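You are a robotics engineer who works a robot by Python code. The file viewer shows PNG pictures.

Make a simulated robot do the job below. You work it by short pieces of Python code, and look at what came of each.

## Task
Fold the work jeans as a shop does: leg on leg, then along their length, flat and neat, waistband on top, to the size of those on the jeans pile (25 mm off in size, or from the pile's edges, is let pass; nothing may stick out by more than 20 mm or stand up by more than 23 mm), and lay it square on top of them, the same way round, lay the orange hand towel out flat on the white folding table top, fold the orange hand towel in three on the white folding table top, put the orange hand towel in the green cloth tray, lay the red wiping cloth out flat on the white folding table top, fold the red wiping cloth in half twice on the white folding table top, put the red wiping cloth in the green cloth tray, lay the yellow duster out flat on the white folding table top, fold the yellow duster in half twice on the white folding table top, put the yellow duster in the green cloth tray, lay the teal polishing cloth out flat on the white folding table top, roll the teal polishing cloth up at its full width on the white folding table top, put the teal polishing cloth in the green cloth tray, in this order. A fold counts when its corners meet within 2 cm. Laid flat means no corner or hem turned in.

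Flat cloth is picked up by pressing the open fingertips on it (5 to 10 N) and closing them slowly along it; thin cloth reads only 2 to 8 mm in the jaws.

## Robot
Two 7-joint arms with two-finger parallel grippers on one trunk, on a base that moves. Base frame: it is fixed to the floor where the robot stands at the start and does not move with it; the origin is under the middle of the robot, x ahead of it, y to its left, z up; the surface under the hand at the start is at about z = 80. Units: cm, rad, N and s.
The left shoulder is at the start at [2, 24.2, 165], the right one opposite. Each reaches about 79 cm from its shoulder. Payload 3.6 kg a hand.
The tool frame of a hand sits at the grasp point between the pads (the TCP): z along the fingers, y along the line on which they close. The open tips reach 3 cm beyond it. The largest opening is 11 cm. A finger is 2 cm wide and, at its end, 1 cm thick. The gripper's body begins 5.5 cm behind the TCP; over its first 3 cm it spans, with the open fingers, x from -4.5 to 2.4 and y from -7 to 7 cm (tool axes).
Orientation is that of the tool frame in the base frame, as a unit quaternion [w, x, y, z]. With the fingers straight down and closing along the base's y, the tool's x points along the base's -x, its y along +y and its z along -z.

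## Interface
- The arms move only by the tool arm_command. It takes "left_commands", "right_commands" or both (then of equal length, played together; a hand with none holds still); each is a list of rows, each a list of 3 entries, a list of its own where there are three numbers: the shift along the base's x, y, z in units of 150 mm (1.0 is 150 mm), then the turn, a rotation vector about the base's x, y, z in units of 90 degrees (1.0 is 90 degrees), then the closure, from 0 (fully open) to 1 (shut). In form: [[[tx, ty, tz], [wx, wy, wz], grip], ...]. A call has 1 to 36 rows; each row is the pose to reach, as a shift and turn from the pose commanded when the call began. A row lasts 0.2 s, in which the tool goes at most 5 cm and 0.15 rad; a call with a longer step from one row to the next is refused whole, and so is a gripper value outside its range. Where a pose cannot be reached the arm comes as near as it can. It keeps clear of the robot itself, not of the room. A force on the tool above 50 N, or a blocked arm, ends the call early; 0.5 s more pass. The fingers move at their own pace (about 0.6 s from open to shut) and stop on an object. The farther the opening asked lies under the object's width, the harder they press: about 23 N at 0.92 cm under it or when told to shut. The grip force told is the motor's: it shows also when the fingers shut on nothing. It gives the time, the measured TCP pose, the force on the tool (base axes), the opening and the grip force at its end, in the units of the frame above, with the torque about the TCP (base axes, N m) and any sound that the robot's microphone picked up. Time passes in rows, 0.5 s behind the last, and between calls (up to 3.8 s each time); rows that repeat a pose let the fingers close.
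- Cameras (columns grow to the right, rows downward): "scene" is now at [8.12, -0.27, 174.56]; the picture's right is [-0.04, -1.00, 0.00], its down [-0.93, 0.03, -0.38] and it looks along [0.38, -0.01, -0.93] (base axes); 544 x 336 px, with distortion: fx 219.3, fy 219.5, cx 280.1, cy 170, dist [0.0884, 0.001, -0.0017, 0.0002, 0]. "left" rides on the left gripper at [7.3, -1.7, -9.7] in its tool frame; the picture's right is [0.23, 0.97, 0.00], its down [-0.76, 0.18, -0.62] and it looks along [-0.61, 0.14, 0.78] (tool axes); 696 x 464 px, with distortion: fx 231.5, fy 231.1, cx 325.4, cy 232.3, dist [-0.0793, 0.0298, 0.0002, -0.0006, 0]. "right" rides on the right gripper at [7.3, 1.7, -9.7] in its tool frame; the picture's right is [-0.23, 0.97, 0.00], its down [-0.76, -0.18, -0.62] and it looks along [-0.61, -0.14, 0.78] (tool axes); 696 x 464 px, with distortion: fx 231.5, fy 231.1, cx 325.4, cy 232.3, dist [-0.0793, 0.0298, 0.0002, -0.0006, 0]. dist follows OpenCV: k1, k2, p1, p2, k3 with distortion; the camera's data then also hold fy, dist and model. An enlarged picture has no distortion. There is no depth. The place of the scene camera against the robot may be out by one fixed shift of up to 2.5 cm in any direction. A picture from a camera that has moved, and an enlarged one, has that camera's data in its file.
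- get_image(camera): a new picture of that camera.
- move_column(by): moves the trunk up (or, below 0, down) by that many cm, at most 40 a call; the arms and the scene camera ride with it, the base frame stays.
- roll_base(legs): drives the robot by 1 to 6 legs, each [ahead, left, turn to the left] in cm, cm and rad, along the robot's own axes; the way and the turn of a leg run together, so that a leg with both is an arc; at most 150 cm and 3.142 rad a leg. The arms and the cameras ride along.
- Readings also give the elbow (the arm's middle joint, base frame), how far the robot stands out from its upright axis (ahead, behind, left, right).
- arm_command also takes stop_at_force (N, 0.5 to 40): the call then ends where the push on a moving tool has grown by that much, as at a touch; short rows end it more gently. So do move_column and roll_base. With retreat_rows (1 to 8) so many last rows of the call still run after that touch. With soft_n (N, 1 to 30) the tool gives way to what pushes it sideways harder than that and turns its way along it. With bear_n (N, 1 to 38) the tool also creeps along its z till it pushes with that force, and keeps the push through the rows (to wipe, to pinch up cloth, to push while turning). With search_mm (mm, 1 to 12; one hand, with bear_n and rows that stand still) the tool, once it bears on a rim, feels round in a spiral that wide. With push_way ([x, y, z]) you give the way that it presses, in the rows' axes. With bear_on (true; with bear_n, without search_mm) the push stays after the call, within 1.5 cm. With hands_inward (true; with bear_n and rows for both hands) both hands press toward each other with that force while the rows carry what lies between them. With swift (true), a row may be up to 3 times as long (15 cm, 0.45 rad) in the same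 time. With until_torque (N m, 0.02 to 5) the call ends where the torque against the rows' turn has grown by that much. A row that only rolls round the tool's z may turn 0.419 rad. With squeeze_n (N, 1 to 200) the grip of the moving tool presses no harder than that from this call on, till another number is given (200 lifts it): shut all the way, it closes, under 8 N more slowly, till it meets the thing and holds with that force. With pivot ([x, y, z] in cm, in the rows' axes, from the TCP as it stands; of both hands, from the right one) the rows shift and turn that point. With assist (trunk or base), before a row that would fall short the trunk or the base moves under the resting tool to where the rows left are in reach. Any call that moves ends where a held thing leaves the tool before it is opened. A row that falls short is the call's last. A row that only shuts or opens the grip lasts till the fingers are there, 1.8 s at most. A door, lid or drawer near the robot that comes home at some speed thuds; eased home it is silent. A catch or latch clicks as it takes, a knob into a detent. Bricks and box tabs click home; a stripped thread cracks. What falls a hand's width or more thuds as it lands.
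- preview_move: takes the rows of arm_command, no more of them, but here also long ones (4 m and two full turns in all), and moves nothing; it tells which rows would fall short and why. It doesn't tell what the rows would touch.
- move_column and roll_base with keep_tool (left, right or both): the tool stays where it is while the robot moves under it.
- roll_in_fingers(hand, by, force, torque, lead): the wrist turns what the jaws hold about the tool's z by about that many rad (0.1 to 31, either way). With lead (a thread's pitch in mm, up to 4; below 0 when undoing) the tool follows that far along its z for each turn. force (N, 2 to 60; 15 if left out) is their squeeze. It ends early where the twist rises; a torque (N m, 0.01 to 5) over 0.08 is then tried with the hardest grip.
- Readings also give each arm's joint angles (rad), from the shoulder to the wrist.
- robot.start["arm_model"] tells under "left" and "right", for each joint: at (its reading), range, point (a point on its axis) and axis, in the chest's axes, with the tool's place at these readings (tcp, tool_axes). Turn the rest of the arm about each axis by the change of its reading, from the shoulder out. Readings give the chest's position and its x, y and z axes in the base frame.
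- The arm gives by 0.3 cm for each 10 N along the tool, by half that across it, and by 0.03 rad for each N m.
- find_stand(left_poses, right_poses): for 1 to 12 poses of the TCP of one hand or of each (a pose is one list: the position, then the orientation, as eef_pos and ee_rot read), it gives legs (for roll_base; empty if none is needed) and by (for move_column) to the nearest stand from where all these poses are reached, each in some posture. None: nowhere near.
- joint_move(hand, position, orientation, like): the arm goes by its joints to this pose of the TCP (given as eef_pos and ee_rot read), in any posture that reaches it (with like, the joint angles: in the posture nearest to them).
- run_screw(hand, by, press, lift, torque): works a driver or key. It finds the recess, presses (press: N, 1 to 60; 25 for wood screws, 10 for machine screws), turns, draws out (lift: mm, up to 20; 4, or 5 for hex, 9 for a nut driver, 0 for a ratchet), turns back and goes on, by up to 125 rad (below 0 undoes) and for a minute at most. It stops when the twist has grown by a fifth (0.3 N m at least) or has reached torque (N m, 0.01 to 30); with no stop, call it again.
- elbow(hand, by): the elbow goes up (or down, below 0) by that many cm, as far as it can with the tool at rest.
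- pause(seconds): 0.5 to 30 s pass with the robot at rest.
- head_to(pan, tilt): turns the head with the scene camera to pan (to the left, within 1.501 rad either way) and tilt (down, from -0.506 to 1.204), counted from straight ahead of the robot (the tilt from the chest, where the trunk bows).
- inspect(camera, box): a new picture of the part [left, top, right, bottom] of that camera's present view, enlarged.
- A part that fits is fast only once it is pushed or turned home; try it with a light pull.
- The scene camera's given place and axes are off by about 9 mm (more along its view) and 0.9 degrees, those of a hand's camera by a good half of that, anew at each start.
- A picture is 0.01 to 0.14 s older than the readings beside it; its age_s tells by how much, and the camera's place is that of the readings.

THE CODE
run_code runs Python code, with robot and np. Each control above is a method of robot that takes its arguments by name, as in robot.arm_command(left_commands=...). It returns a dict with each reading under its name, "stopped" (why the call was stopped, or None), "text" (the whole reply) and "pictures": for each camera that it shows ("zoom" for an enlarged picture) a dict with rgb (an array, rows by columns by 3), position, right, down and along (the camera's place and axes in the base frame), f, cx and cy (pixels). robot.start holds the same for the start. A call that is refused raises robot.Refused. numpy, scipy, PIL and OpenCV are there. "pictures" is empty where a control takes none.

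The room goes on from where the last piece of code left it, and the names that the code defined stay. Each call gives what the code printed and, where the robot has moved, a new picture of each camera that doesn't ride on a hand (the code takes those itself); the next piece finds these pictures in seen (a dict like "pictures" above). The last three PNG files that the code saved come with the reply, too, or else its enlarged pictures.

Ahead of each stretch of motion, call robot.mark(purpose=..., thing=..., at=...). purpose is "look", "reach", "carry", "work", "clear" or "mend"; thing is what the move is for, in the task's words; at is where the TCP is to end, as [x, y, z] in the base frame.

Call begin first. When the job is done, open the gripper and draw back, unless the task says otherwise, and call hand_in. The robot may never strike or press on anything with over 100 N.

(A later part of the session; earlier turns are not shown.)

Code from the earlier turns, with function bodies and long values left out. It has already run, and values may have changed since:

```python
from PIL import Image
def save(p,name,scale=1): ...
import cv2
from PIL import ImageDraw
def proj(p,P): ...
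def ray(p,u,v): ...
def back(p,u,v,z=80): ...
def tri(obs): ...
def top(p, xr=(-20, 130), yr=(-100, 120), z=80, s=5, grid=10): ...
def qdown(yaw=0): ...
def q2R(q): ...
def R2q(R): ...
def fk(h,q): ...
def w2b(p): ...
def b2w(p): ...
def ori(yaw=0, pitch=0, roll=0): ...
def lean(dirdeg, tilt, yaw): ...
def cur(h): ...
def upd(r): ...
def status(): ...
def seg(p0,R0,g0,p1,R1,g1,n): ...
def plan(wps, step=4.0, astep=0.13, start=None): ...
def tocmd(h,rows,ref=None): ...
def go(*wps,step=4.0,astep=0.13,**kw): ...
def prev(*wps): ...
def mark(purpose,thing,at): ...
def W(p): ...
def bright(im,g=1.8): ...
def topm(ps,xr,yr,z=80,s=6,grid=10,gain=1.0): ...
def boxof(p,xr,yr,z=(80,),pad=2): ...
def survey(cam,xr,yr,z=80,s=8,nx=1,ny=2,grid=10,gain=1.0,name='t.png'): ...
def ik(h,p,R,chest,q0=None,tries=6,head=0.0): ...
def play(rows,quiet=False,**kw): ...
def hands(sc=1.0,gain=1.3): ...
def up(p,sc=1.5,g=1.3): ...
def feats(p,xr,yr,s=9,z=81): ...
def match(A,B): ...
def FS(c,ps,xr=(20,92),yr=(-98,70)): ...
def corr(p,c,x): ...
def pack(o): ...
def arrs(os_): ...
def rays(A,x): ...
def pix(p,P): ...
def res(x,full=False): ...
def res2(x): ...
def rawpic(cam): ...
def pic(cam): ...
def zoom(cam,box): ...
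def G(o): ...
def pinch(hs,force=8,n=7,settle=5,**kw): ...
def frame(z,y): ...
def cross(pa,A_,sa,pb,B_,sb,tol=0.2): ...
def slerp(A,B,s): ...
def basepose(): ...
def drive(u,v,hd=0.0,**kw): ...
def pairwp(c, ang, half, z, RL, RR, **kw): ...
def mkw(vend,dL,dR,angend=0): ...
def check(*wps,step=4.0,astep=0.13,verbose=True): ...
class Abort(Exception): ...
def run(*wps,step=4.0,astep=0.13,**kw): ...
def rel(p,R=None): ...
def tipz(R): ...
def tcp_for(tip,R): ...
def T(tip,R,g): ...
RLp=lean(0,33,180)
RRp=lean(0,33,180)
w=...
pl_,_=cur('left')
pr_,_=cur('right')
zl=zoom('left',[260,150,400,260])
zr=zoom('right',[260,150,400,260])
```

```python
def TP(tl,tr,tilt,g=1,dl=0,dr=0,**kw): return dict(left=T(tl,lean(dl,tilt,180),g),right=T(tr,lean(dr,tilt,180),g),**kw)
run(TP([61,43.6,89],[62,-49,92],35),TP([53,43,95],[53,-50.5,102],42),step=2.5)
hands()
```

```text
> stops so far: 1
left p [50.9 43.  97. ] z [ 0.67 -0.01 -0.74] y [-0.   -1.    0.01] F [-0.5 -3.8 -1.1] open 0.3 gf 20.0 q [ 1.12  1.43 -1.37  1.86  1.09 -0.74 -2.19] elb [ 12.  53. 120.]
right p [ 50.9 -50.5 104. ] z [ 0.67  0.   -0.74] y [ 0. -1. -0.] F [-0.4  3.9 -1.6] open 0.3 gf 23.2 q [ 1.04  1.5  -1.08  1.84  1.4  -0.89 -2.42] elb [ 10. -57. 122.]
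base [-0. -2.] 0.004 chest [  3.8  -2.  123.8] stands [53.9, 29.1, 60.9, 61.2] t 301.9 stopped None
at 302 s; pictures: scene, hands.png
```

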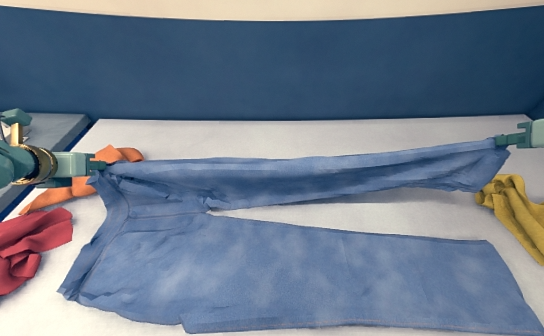

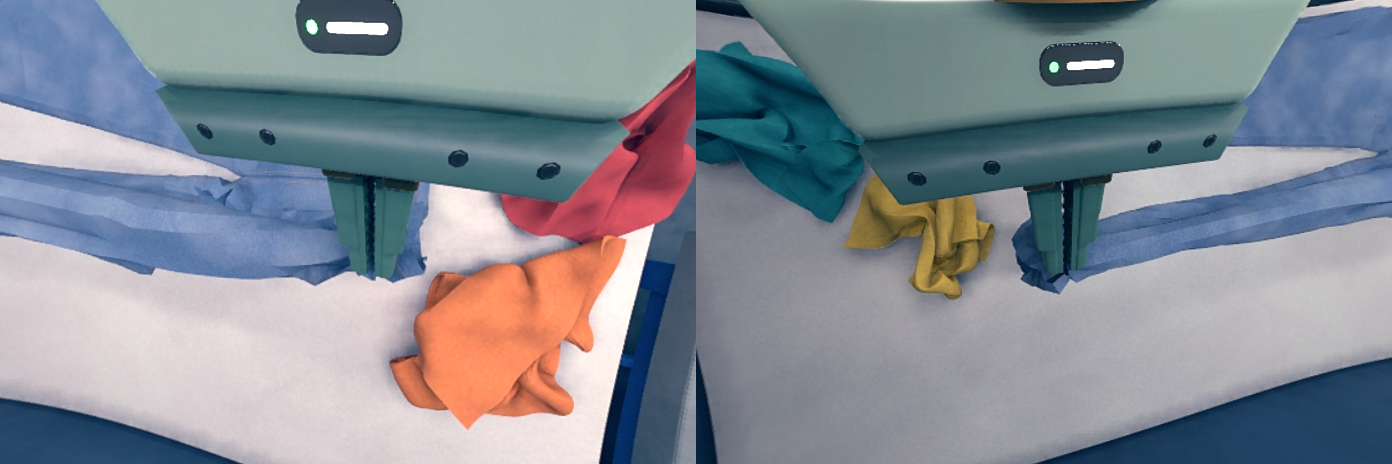

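```python
z=zoom('scene',[70,140,300,240]); up(z,2,1.2).save('z1.png')
z=zoom('scene',[300,120,530,220]); up(z,2,1.2).save('z2.png')
z=zoom('left',[300,130,696,300]); up(z,1.5,1.3).save('z3.png')
```

```text
at 304 s; pictures: z1.png, z2.png, z3.png
```

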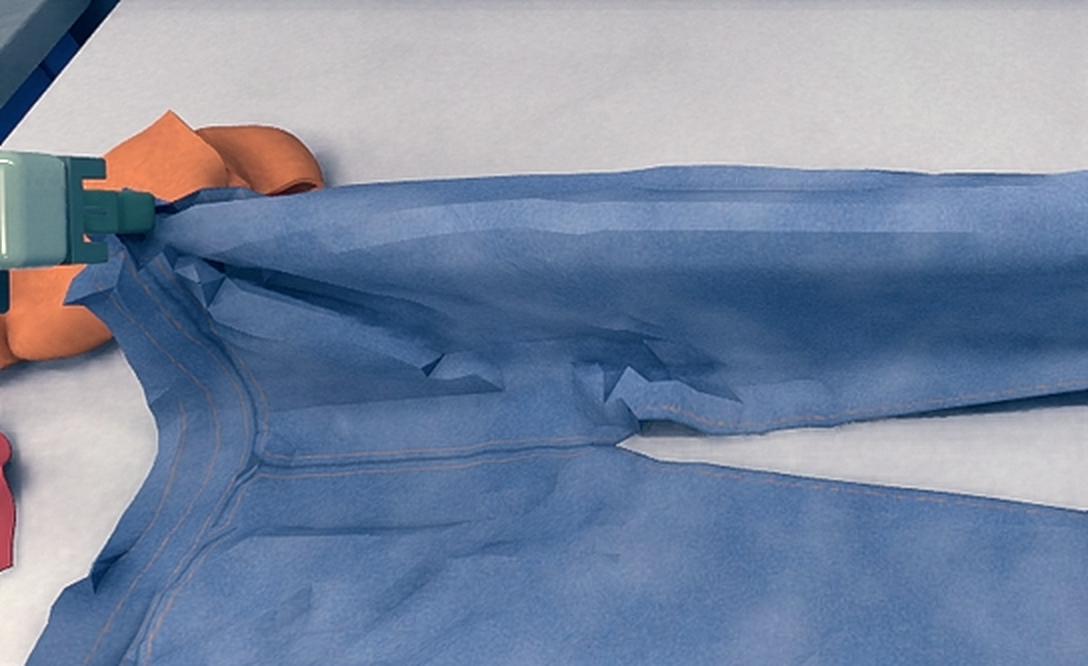

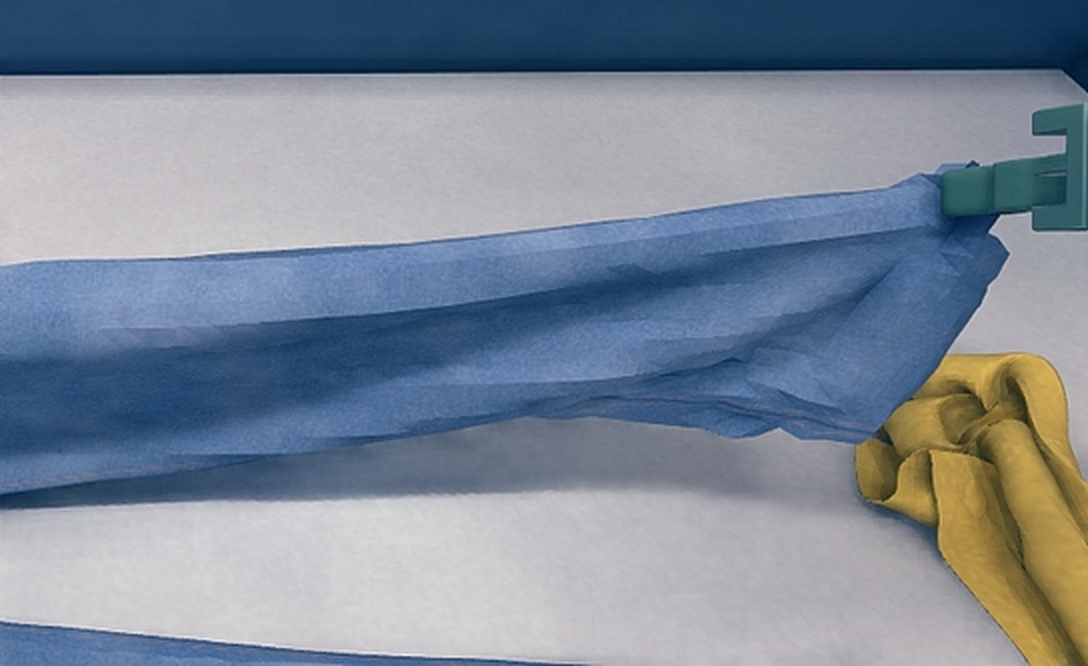

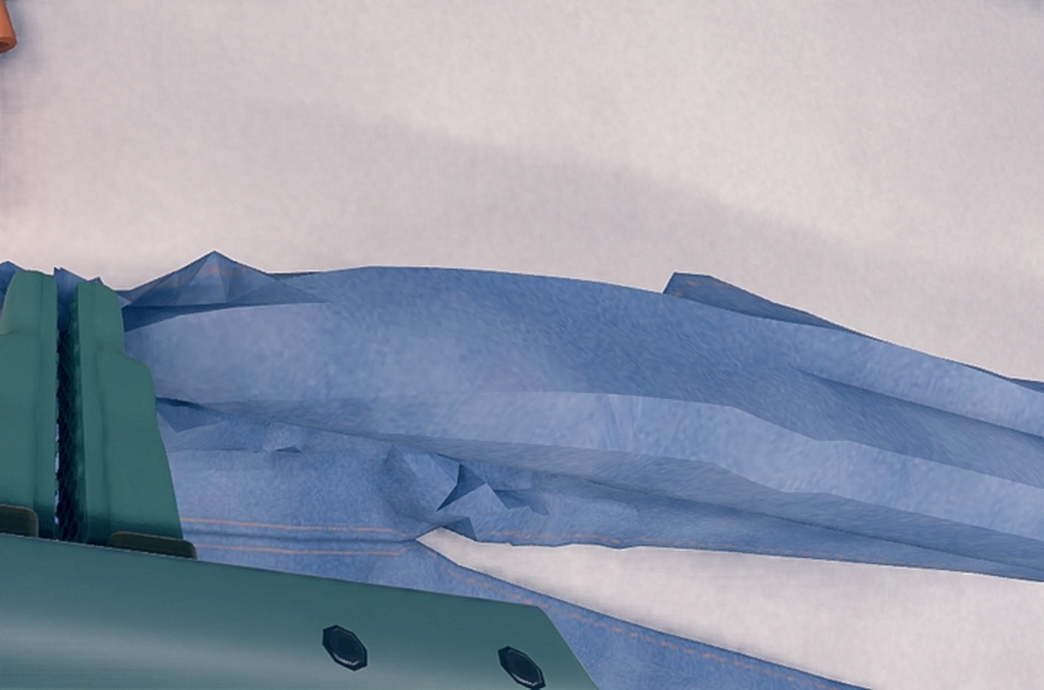

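```python
w=[TP([44,42.5,95.5],[42,-51,99],46),TP([35,42.3,91.5],[31,-51.1,94.5],48,dr=-15),TP([30,42.3,85.7],[23.5,-51.0,86.5],48,dr=-25),TP([28.8,42.3,83],[22.3,-51.0,83],48,dr=-25)]
run(*w,step=2.2)
hands()
S=survey('scene',(15,65),(-65,55),s=10,ny=4)
```

```text
> stops so far: 1
left p [26.9 42.4 85.1] z [ 0.74  0.   -0.67] y [ 0. -1. -0.] F [ 1.1 -2.   0.2] open 0.3 gf 19.9 q [ 1.07  1.69 -2.22  2.16 -0.7  -0.79 -0.66] elb [  4.  53. 123.]
right p [ 20.4 -50.1  85.2] z [ 0.68 -0.31 -0.66] y [-0.13 -0.94  0.31] F [0.7 4.1 0.9] open 0.32 gf 22.9 q [ 1.26  1.73 -2.57  2.23 -0.44 -1.2  -0.84] elb [  2. -57. 123.]
base [-0. -2.] 0.004 chest [  3.7  -2.  123.9] stands [29.7, 29.2, 62.1, 62.2] t 308.6 stopped None
at 309 s; pictures: scene, hands.png, t.png
```

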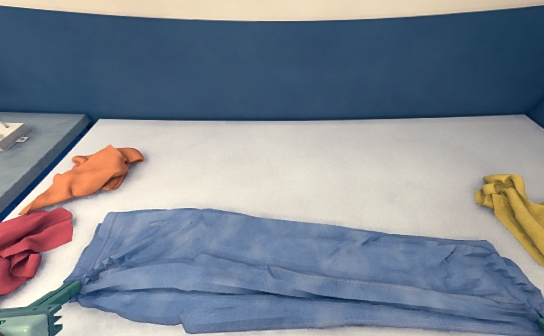

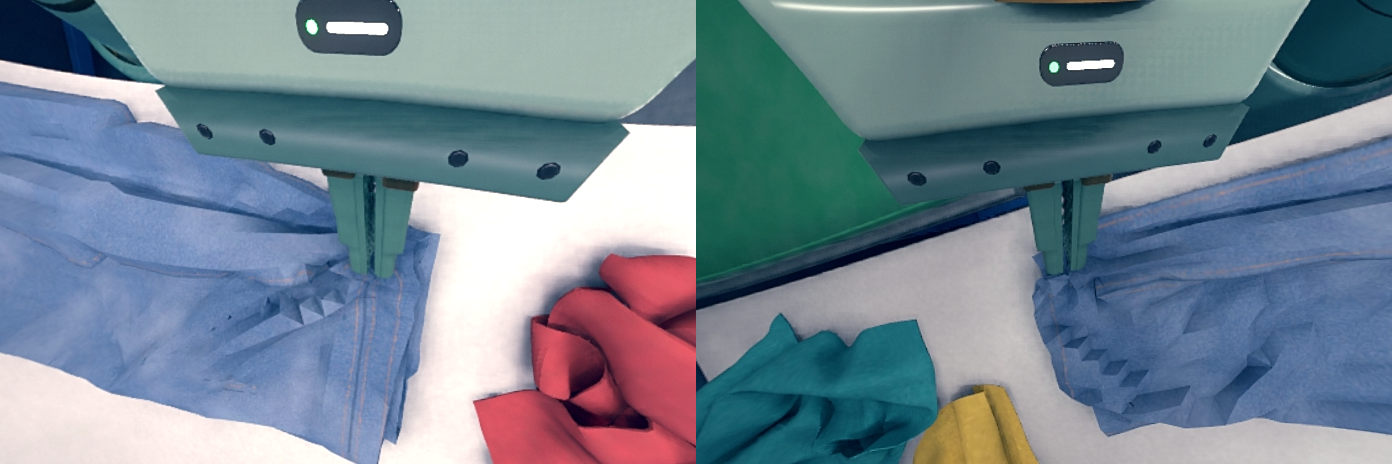

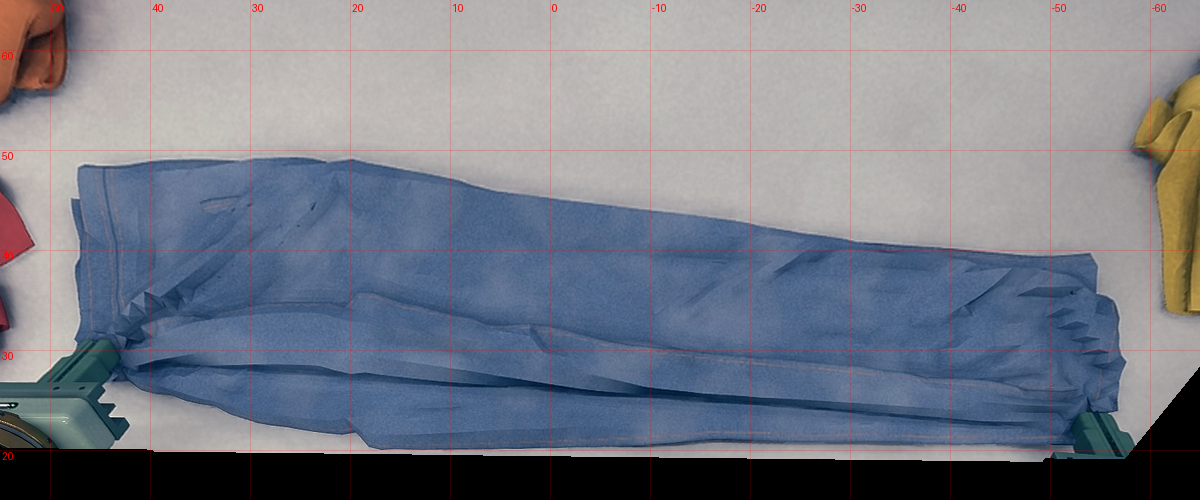

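```python
mark('clear','work jeans',[27,44,97])
w=[TP([28,42.3,82.6],[21.8,-50.8,82.6],46,dr=-25,n=2),TP([28,42.3,82.6],[21.8,-50.8,82.6],46,g=G(3.5),dr=-25,n=3),TP([26.5,42.3,87],[20.5,-50.8,87],42,g=G(4),dr=-25,step=2.5),
   dict(left=([30,42,99],ori(200),G(9.5)),right=([28,-48,99],ori(160),G(9.5)))]
run(*w)
hands()
S=survey('scene',(15,65),(-65,55),s=10,ny=4)
```

```text
> stops so far: 1
left p [29.9 41.8 99.1] z [-0.01  0.   -1.  ] y [ 0.35 -0.94 -0.  ] F [-0.9  0.5  1. ] open 9.48 gf 0.2 q [ 0.06  2.02 -0.48  2.24  1.93 -1.05 -1.97] elb [  9.  51. 136.]
right p [ 28.  -48.   98.8] z [-0.01 -0.01 -1.  ] y [-0.34 -0.94  0.01] F [-1.1 -0.3 -0.9] open 9.53 gf 0.0 q [ 0.54  1.89 -0.86  2.23  1.92 -1.28 -1.99] elb [  4. -56. 131.]
base [-0. -2.] 0.004 chest [  3.7  -2.  123.9] stands [38.7, 29.1, 60.3, 61.4] t 317.2 stopped None
at 317 s; pictures: scene, hands.png, t.png
```

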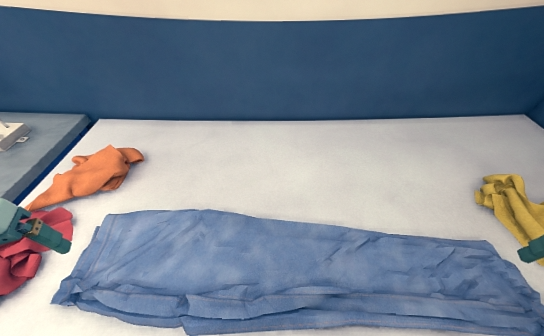

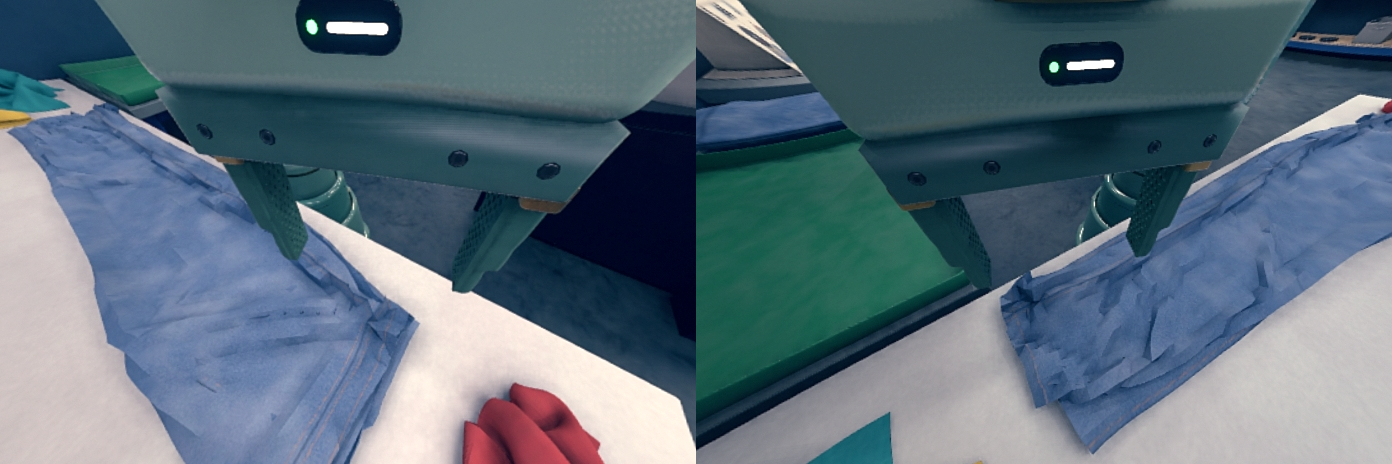

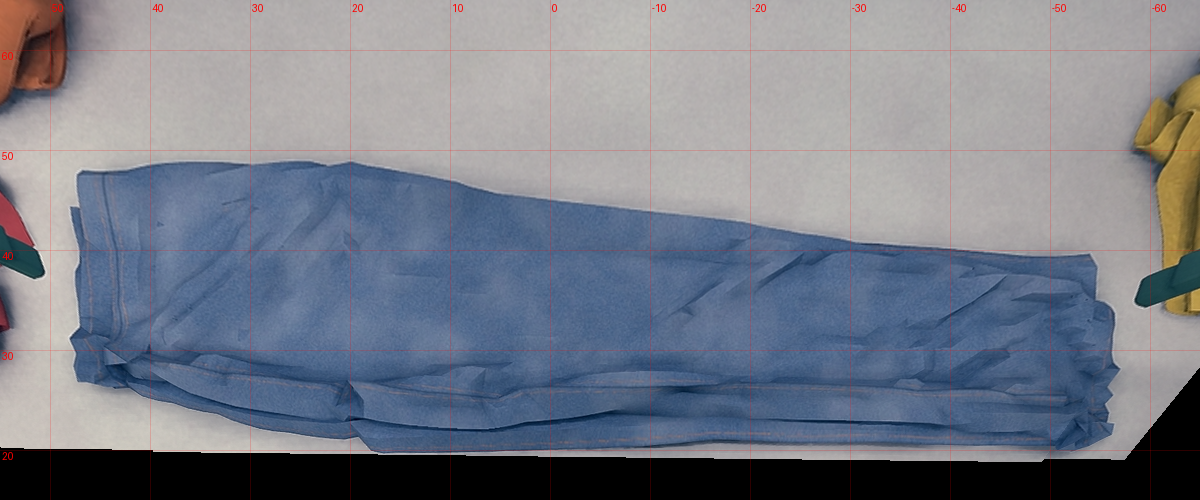

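```python
p=pic('scene')
z=zoom('scene',boxof(p,(19,42),(0,49))); up(z,2,1.2).save('z1.png')
z=zoom('scene',boxof(p,(19,42),(-58,-10))); up(z,2,1.2).save('z2.png')
b=pic('right'); z=zoom('right',boxof(b,(19,41),(-58,-25),pad=5)); up(z,1.5,1.7).rotate(180).save('z3.png')
```

```text
at 317 s; pictures: z1.png, z2.png, z3.png
```

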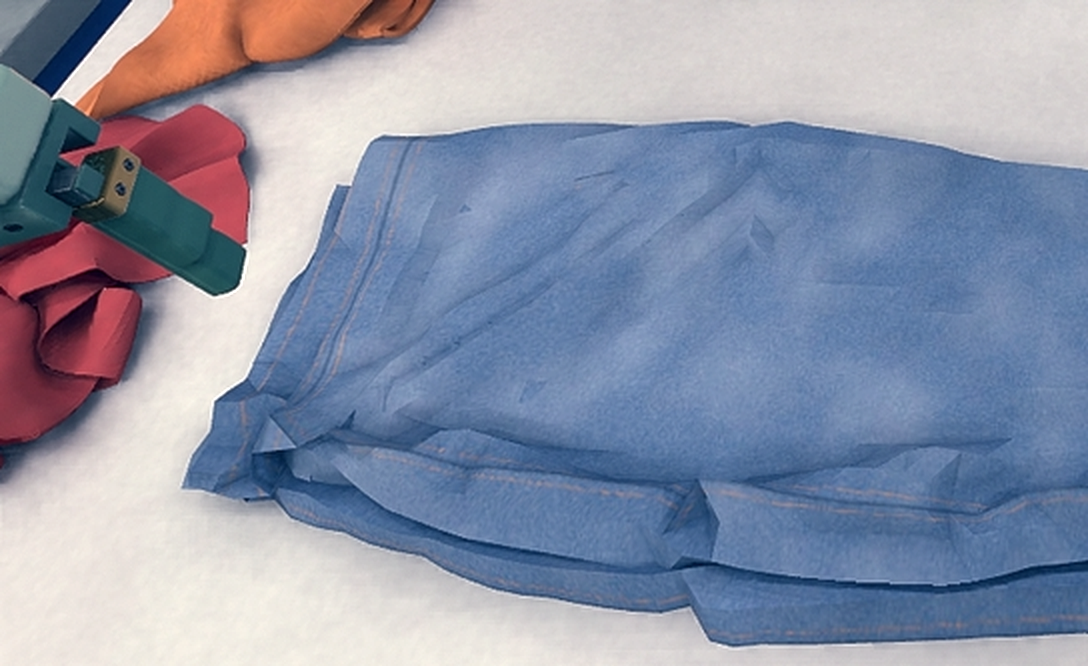

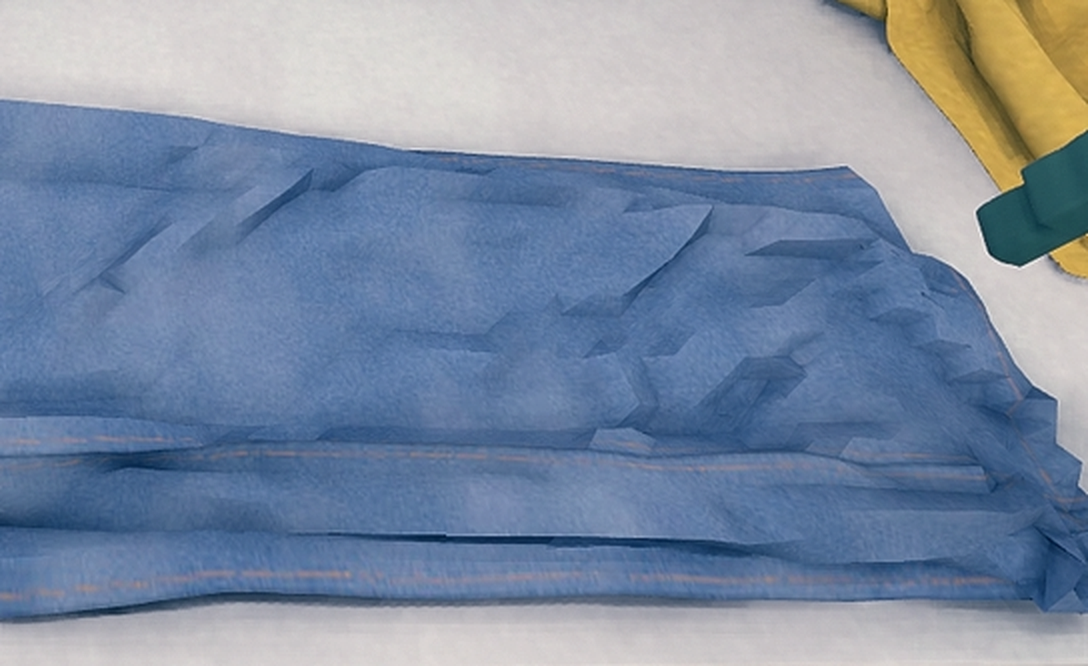

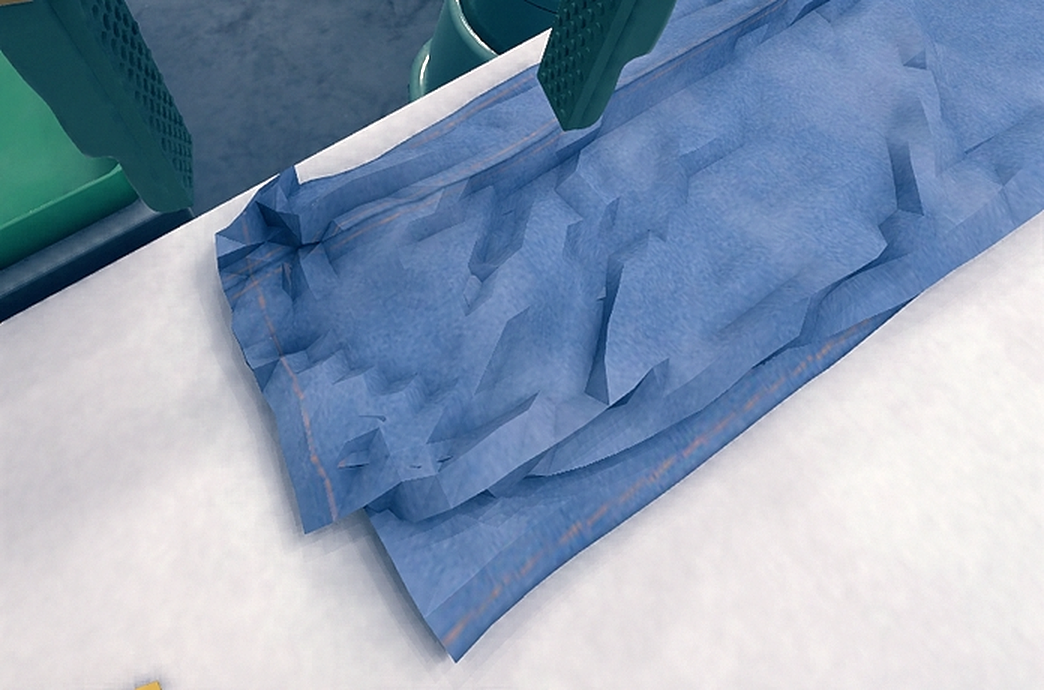

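```python
import matplotlib; matplotlib.use('Agg')
import matplotlib.pyplot as plt
def grab(cam,xr,yr,nx=1,ny=2,z=(80,84)):
    p=pic(cam); ps=[]; ex=np.linspace(*xr,nx+1); ey=np.linspace(*yr,ny+1)
    for i in range(nx):
        for j in range(ny):
            b=boxof(p,ex[i:i+2],ey[j:j+2],z)
            if cam!='scene': b[3]=min(b[3],310)
            if b[2]-b[0]>12 and b[3]-b[1]>12: ps.append(zoom(cam,b))
    return ps
def rect(ps,X,Y,z):
    out=np.zeros(X.shape,np.float32); ok=np.zeros(X.shape,bool)
    for p in ps:
        uv=proj(p,np.stack([X,Y,np.full_like(X,z)],-1)).astype(np.float32); H,Wd=p['rgb'].shape[:2]
        m=(uv[...,0]>=1)&(uv[...,0]<Wd-2)&(uv[...,1]>=1)&(uv[...,1]<H-2)
        if 'g' not in p: p['g']=cv2.GaussianBlur(np.log(np.asarray(p['rgb']).astype(np.float32).mean(2)+5),(0,0),0.8)
        im=cv2.remap(p['g'],uv[...,0],uv[...,1],cv2.INTER_LINEAR); out[m]=im[m]; ok|=m
    return out,ok
def sweepz(A,B,xr,yr,zs,s=10,win=0.9):
    xs=np.arange(xr[1],xr[0],-1/s); ys=np.arange(yr[1],yr[0],-1/s); X,Y=np.meshgrid(xs,ys,indexing='ij'); C=[]
    bl=lambda a,sg: cv2.GaussianBlur(a,(0,0),sg*s)
    for z in zs:
        a,oa=rect(A,X,Y,z); b,ob=rect(B,X,Y,z); a=bl(a,0.07)-bl(a,0.6); b=bl(b,0.07)-bl(b,0.6)
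        a=a/np.sqrt(bl(a*a,0.4)+1e-5); b=b/np.sqrt(bl(b*b,0.4)+1e-5)
        c=bl(a*b,win)/np.sqrt(bl(a*a,win)*bl(b*b,win)+1e-9); c[~(oa&ob)]=-1; C.append(c)
    C=np.array(C); return np.array(zs)[C.argmax(0)],C.max(0)
def showh(Z,Q,xr,yr,name='h.png',q=0.3,vmin=80,vmax=85):
    plt.figure(figsize=(12,12*(xr[1]-xr[0])/(yr[1]-yr[0])*0.9+0.6)); plt.imshow(np.where(Q>q,Z,np.nan),extent=[yr[1],yr[0],xr[0],xr[1]],cmap='turbo',vmin=vmin,vmax=vmax); plt.colorbar(); plt.tight_layout(); plt.savefig(name,dpi=90); plt.close()
zs_=np.arange(79.6,86,0.15)
A_=grab('scene',(19,50),(10,50),ny=2); B_=grab('left',(19,50),(10,50),nx=2,ny=2)
Z,Q=sweepz(A_,B_,(19,50),(5,50),zs_); showh(Z,Q,(19,50),(5,50),'h1.png')
A_=grab('scene',(19,45),(-58,-15),ny=2); B_=grab('right',(19,45),(-58,-15),nx=2,ny=2)
Z,Q=sweepz(A_,B_,(19,45),(-60,-10),zs_); showh(Z,Q,(19,45),(-60,-10),'h2.png')
```

```text
Traceback (most recent call last):
  File "code78", line 2, in <module>
    import matplotlib; matplotlib.use('Agg')
    ^^^^^^^^^^^^^^^^^
ModuleNotFoundError: No module named 'matplotlib'
at 317 s; pictures: none, as the robot has not moved
```

```python
def grab(cam,xr,yr,nx=1,ny=2,z=(80,84)):
    p=pic(cam); ps=[]; ex=np.linspace(*xr,nx+1); ey=np.linspace(*yr,ny+1)
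    for i in range(nx):
        for j in range(ny):
            b=boxof(p,ex[i:i+2],ey[j:j+2],z)
            if cam!='scene': b[3]=min(b[3],310)
            if b[2]-b[0]>12 and b[3]-b[1]>12: ps.append(zoom(cam,b))
    return ps
def rect(ps,X,Y,z):
    out=np.zeros(X.shape,np.float32); ok=np.zeros(X.shape,bool)
    for p in ps:
        uv=proj(p,np.stack([X,Y,np.full_like(X,z)],-1)).astype(np.float32); H,Wd=p['rgb'].shape[:2]
        m=(uv[...,0]>=1)&(uv[...,0]<Wd-2)&(uv[...,1]>=1)&(uv[...,1]<H-2)
        if 'g' not in p: p['g']=cv2.GaussianBlur(np.log(np.asarray(p['rgb']).astype(np.float32).mean(2)+5),(0,0),0.8)
        im=cv2.remap(p['g'],uv[...,0],uv[...,1],cv2.INTER_LINEAR); out[m]=im[m]; ok|=m
    return out,ok
def sweepz(A,B,xr,yr,zs,s=10,win=0.9):
    xs=np.arange(xr[1],xr[0],-1/s); ys=np.arange(yr[1],yr[0],-1/s); X,Y=np.meshgrid(xs,ys,indexing='ij'); C=[]
    bl=lambda a,sg: cv2.GaussianBlur(a,(0,0),sg*s)
    for z in zs:
        a,oa=rect(A,X,Y,z); b,ob=rect(B,X,Y,z); a=bl(a,0.1)-bl(a,0.8); b=bl(b,0.1)-bl(b,0.8)
        a=a/np.sqrt(bl(a*a,0.5)+1e-5); b=b/np.sqrt(bl(b*b,0.5)+1e-5)
        c=bl(a*b,win)/np.sqrt(bl(a*a,win)*bl(b*b,win)+1e-9); c[~(oa&ob)]=-1; C.append(c)
    C=np.array(C); return np.array(zs)[C.argmax(0)],C.max(0)
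def showh(Z,Q,xr,yr,name='h.png',q=0.35,vmin=80,vmax=85,s=10,sc=2):
    im=cv2.applyColorMap(np.clip((Z-vmin)/(vmax-vmin)*255,0,255).astype(np.uint8),cv2.COLORMAP_TURBO)[...,::-1].copy(); im[Q<q]=255
    im=Image.fromarray(im).resize((Z.shape[1]*sc,Z.shape[0]*sc),Image.NEAREST); d=ImageDraw.Draw(im)
    for x in np.arange(np.ceil(xr[0]/2.5)*2.5,xr[1],2.5):
        for y in np.arange(np.ceil(yr[0]/5)*5,yr[1],5):
            i,j=int((xr[1]-x)*s),int((yr[1]-y)*s)
            if 0<=i<Z.shape[0] and 0<=j<Z.shape[1] and Q[i,j]>q: d.text((j*sc-8,i*sc-5),'%.1f'%(Z[i,j]-80),fill=(0,0,0))
        d.text((0,(xr[1]-x)*s*sc-5),'%g'%x,fill=(255,0,0))
    for y in np.arange(np.ceil(yr[0]/5)*5,yr[1],5): d.text(((yr[1]-y)*s*sc-5,0),'%g'%y,fill=(255,0,0))
    im.save(name)
zs_=np.arange(79.6,86,0.15)
A_=grab('scene',(19,50),(5,50),ny=2); B_=grab('left',(19,50),(10,50),nx=2,ny=2)
Z,Q=sweepz(A_,B_,(19,50),(5,50),zs_); showh(Z,Q,(19,50),(5,50),'h1.png')
A_=grab('scene',(19,45),(-58,-10),ny=2); B_=grab('right',(19,45),(-58,-15),nx=2,ny=2)
Z,Q=sweepz(A_,B_,(19,45),(-60,-10),zs_); showh(Z,Q,(19,45),(-60,-10),'h2.png')
```

```text
at 317 s; pictures: h1.png, h2.png
```

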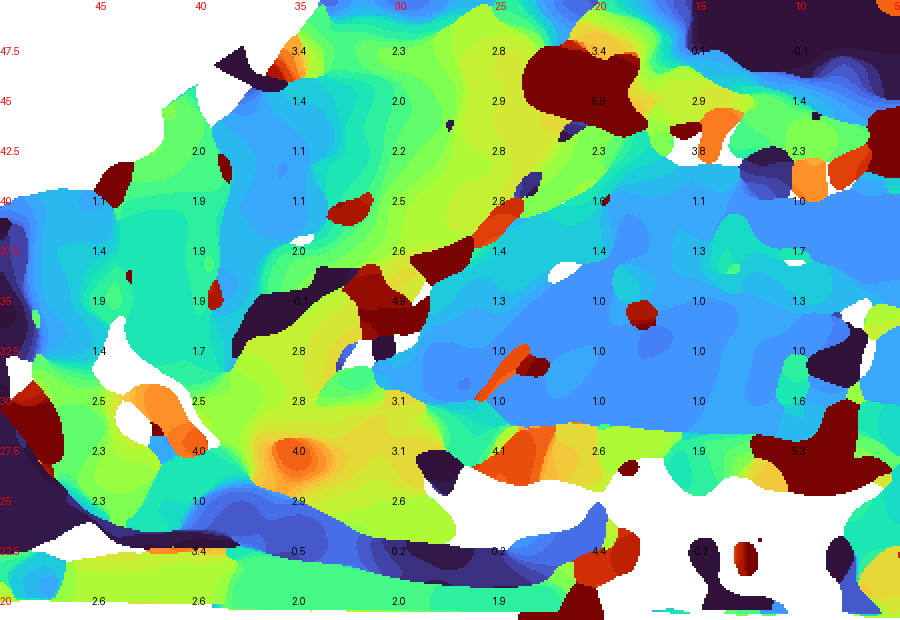

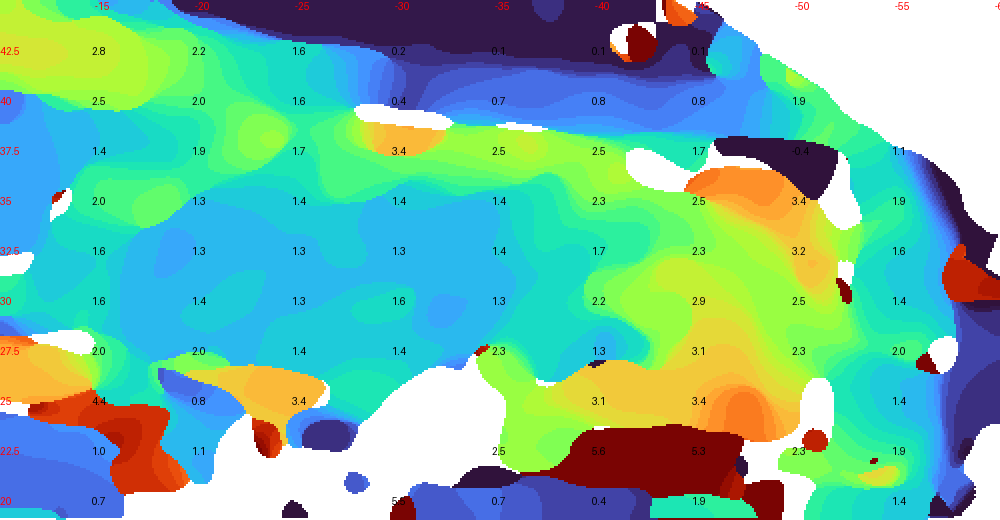

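```python
mark('work','work jeans',[18,22,85])
drive(-7,-3,0)
R18=ori(180); g=G(9.5); zt=81.8
def sw(vl,vr,u0,u1,zt,ul=0):
    return [dict(left=T([u0+ul,vl,86],R18,g),right=T([u0,vr,86],R18,g)),dict(left=T([u0+ul,vl,zt],R18,g),right=T([u0,vr,zt],R18,g),step=2),dict(left=T([u1+ul,vl,zt-.2],R18,g),right=T([u1,vr,zt-.2],R18,g),step=1.5),dict(left=T([u1+ul-1,vl,88],R18,g),right=T([u1-1,vr,88],R18,g),step=3)]
run(*sw(19,-26,31.5,18,zt,ul=0.5),dict(left=([24,32,98],R18,g),right=([24,-40,98],R18,g)))
S=survey('scene',(12,55),(-65,55),s=10,ny=4)
hands()
```

```text
left p [23.  40.7 99. ] z [-0.01  0.   -1.  ] y [ 0.34 -0.94 -0.  ] F [ 0.8 -0.1 -0.4] open 9.48 gf 0.1 q [ 0.06  2.02 -0.48  2.24  1.93 -1.05 -1.97] elb [  2.  50. 136.]
right p [ 20.9 -49.2  98.8] z [-0.01 -0.01 -1.  ] y [-0.34 -0.94  0.01] F [-0.   0.2 -0.7] open 9.53 gf 0.0 q [ 0.54  1.89 -0.86  2.23  1.92 -1.28 -1.99] elb [ -3. -58. 132.]
base [-7.  -3.1] 0.001 chest [ -3.1  -3.1 123.9] stands [38.8, 32.4, 60.3, 61.4] t 318.8 stopped None
PREVIEW(28 rows): left hand would fall short: row 23, 24, 25 (row 23: joint 4 at its end (1 is at the shoulder); short by 1.7 cm and 0.0 rad; another posture of the arm reaches the last pose; with assist the robot looks for a place from which the rows are in reach)
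right hand would fall short: row 23, 24, 25 (row 23: joint 4 at its end (1 is at the shoulder); short by 2.0 cm and 0.0 rad; another posture of the arm reaches the last pose; with assist the robot looks for a place from which the rows are in reach)
Traceback (most recent call last):
  File "code80", line 7, in <module>
    run(*sw(19,-26,31.5,18,zt,ul=0.5),dict(left=([24,32,98],R18,g),right=([24,-40,98],R18,g)))
    ~~~^^^^^^^^^^^^^^^^^^^^^^^^^^^^^^^^^^^^^^^^^^^^^^^^^^^^^^^^^^^^^^^^^^^^^^^^^^^^^^^^^^^^^^^
  File "code52", line 12, in run
    if not check(*wps,step=step,astep=astep): raise Abort('preview')
                                              ^^^^^^^^^^^^^^^^^^^^^^
Abort: preview
at 319 s; pictures: scene
```

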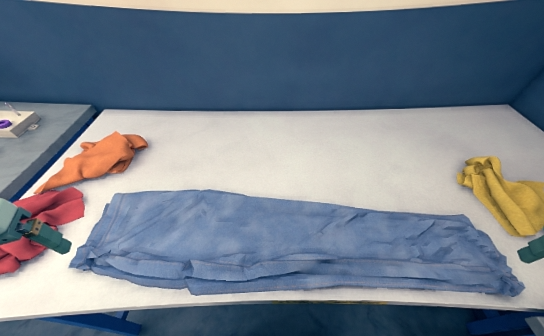

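```python
def sw(vl,vr,u0,u1,zt,ul=0):
    return [dict(left=T([u0+ul,vl,86],R18,g),right=T([u0,vr,86],R18,g)),dict(left=T([u0+ul,vl,zt],R18,g),right=T([u0,vr,zt],R18,g),step=2),dict(left=T([u1+ul,vl,zt-.2],R18,g),right=T([u1,vr,zt-.2],R18,g),step=1.5),dict(left=T([u1+ul,vl,85],R18,g),right=T([u1,vr,85],R18,g),step=3)]
run(*sw(19,-26,31.5,18,zt,ul=0.5),dict(left=([28,34,95],R18,g),right=([28,-42,95],R18,g)))
S=survey('scene',(12,55),(-65,55),s=10,ny=4)
```

```text
> stops so far: 1
left p [28.1 34.1 95. ] z [ 0.01 -0.   -1.  ] y [-0. -1.  0.] F [ 0.   0.9 -0.3] open 9.48 gf 0.0 q [ 0.33  1.25 -0.39  2.17  1.87 -1.98 -1.8 ] elb [  4.  50. 114.]
right p [ 27.9 -42.   95.1] z [ 0. -0. -1.] y [-0. -1.  0.] F [ 0.4 -0.1  0.3] open 9.53 gf 0.1 q [ 0.55  1.39 -0.68  2.14  1.85 -1.76 -1.92] elb [  4. -58. 118.]
base [-7.  -3.1] 0.001 chest [ -3.2  -3.  123.8] stands [45.1, 32.4, 61.0, 61.6] t 325.5 stopped None
at 325 s; pictures: scene, t.png
```

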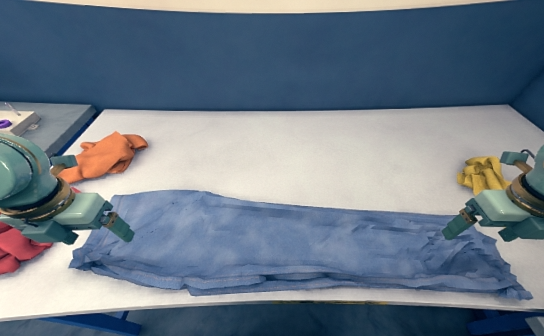

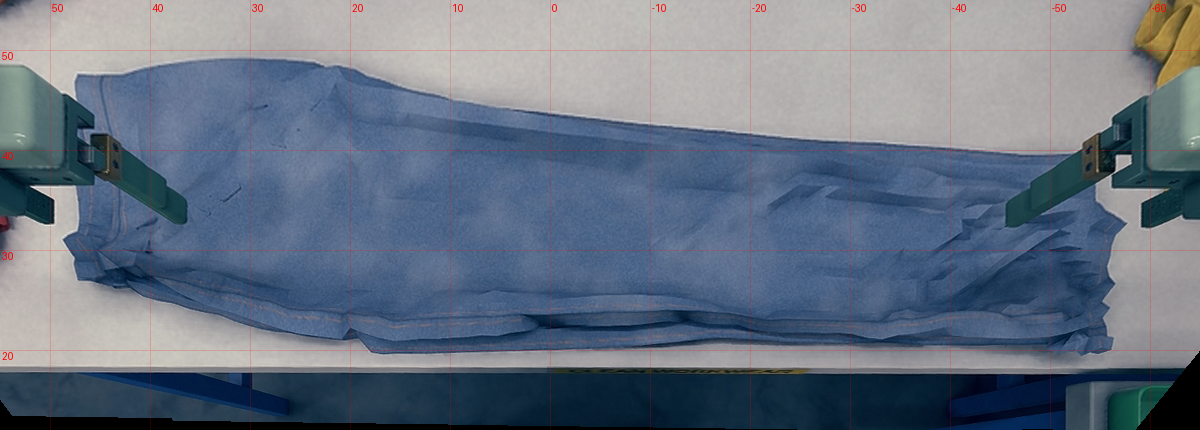

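```python
p=pic('scene')
z=zoom('scene',boxof(p,(18,32),(5,49))); up(z,2,1.3).save('z1.png')
z=zoom('scene',boxof(p,(18,32),(-28,8))); up(z,2,1.3).save('z2.png')
z=zoom('scene',boxof(p,(18,40),(-58,-25))); up(z,2,1.3).save('z3.png')
```

```text
at 325 s; pictures: z1.png, z2.png, z3.png
```

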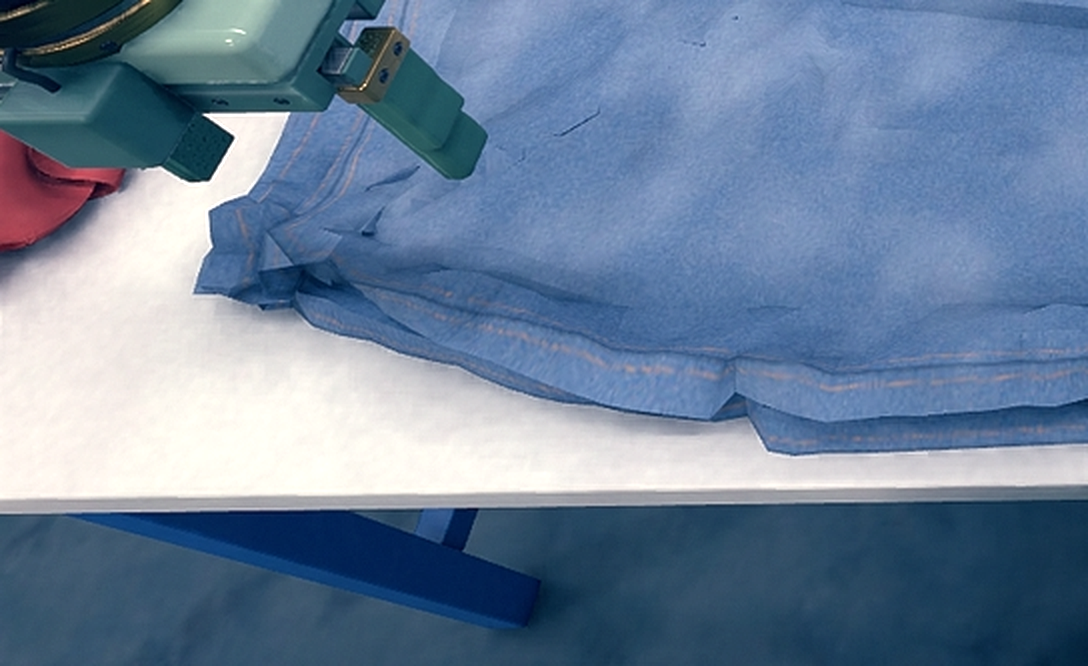

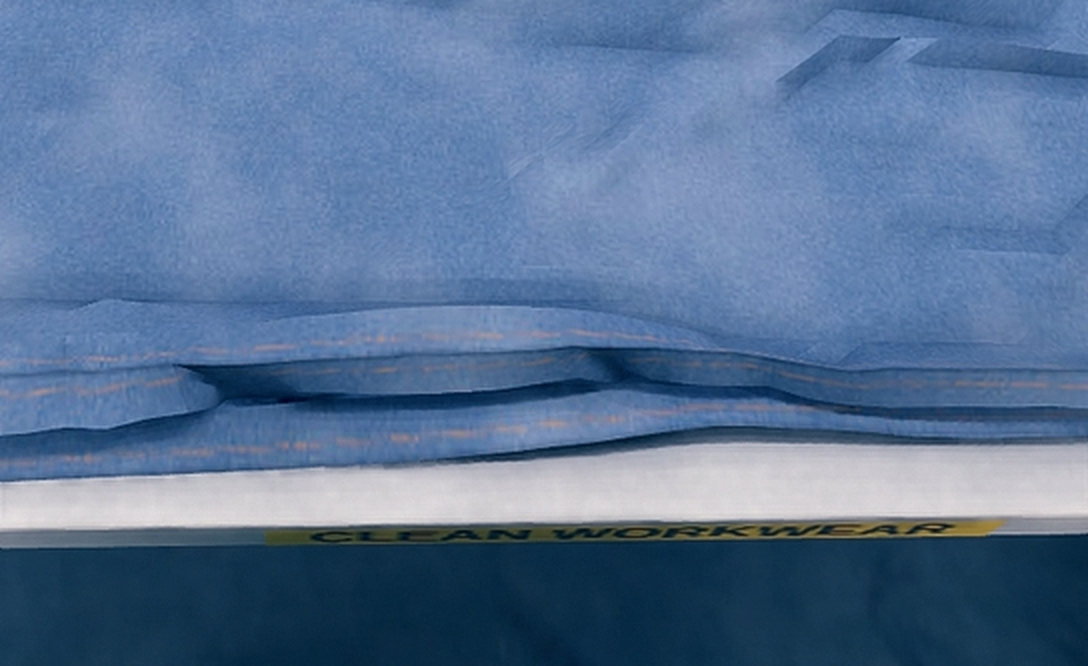

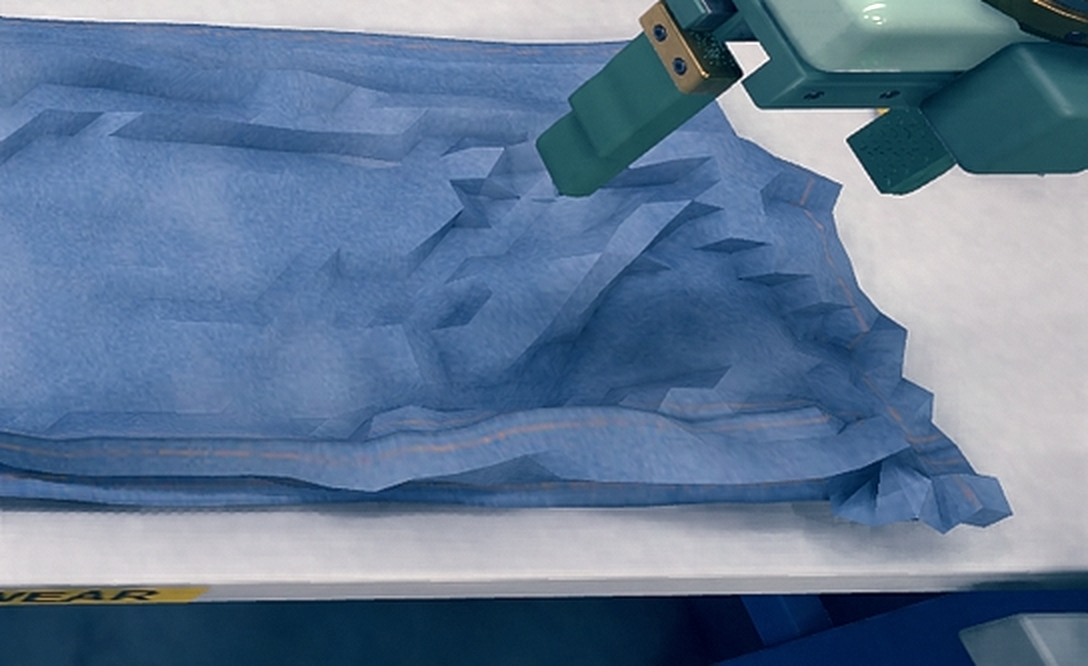

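```python
a=pic('left'); z=zoom('left',boxof(a,(18,34),(0,49),pad=5)); up(z,1.5,1.5).rotate(180).save('z1.png')
b=pic('right'); z=zoom('right',boxof(b,(18,41),(-58,-15),pad=5)); up(z,1.5,1.7).rotate(180).save('z2.png')
```

```text
at 325 s; pictures: z1.png, z2.png
```

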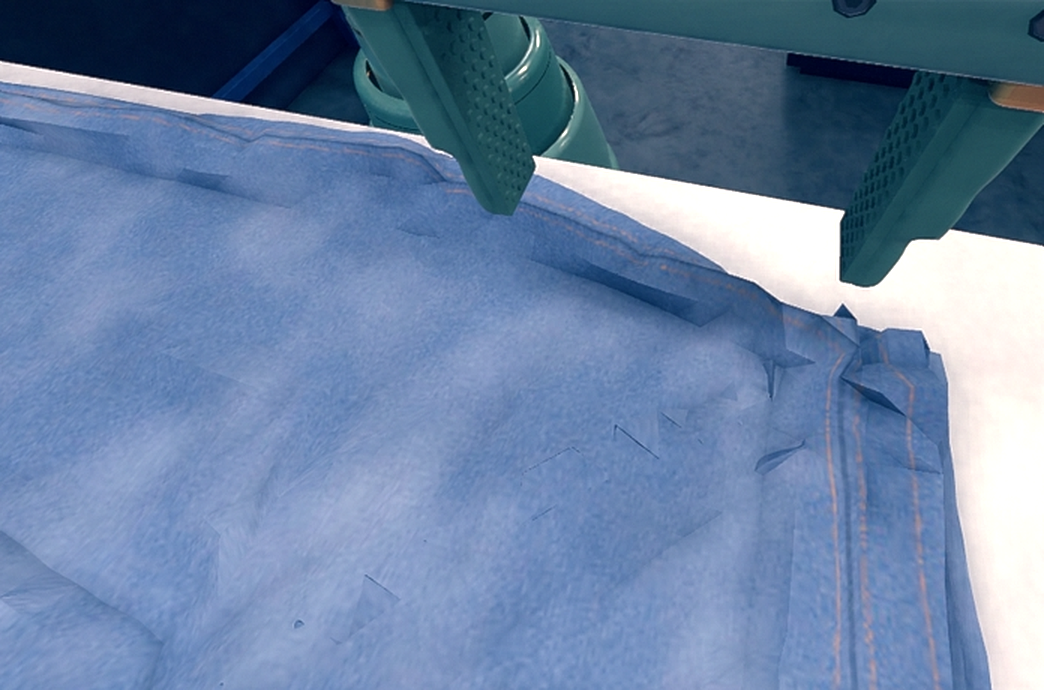

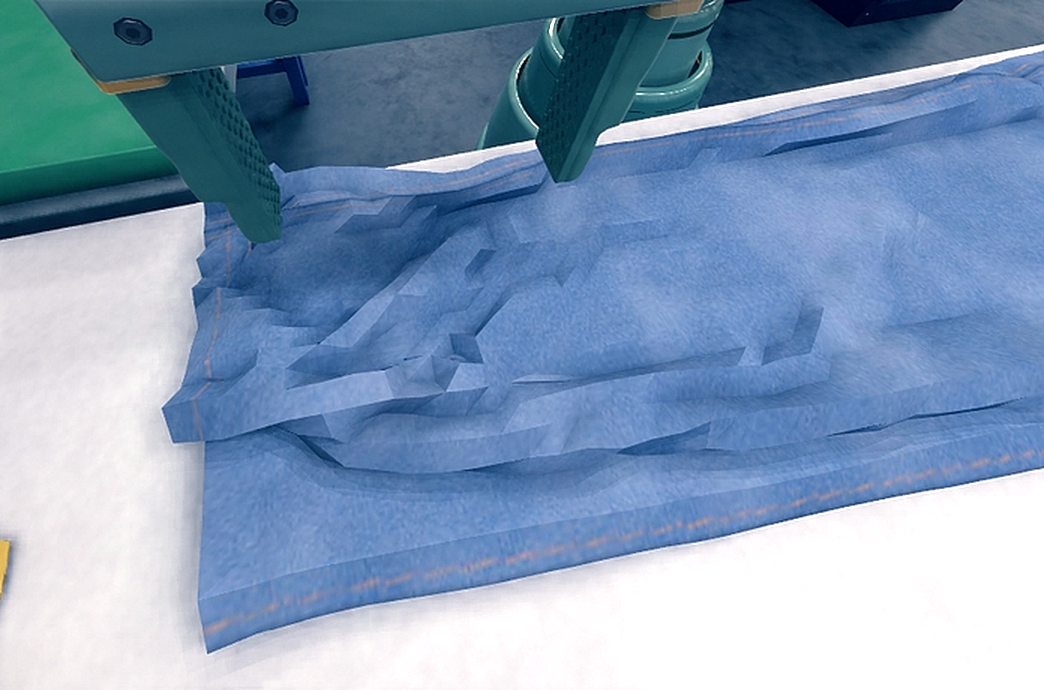

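```python
xr=(17,42); yr=(-60,-25)
A_=grab('scene',xr,yr,ny=2); B_=grab('right',xr,yr,nx=2,ny=2)
Z,Q=sweepz(A_,B_,xr,yr,zs_,win=0.6); showh(Z,Q,xr,yr,'h2.png',sc=3)
ia=topm(A_,xr,yr,z=83,s=20,grid=5,gain=1.4); ib=topm(B_,xr,yr,z=83,s=20,grid=5,gain=1.7)
Image.fromarray(np.hstack([np.asarray(ia),np.asarray(ib)])).save('z1.png')
```

```text
at 325 s; pictures: h2.png, z1.png
```

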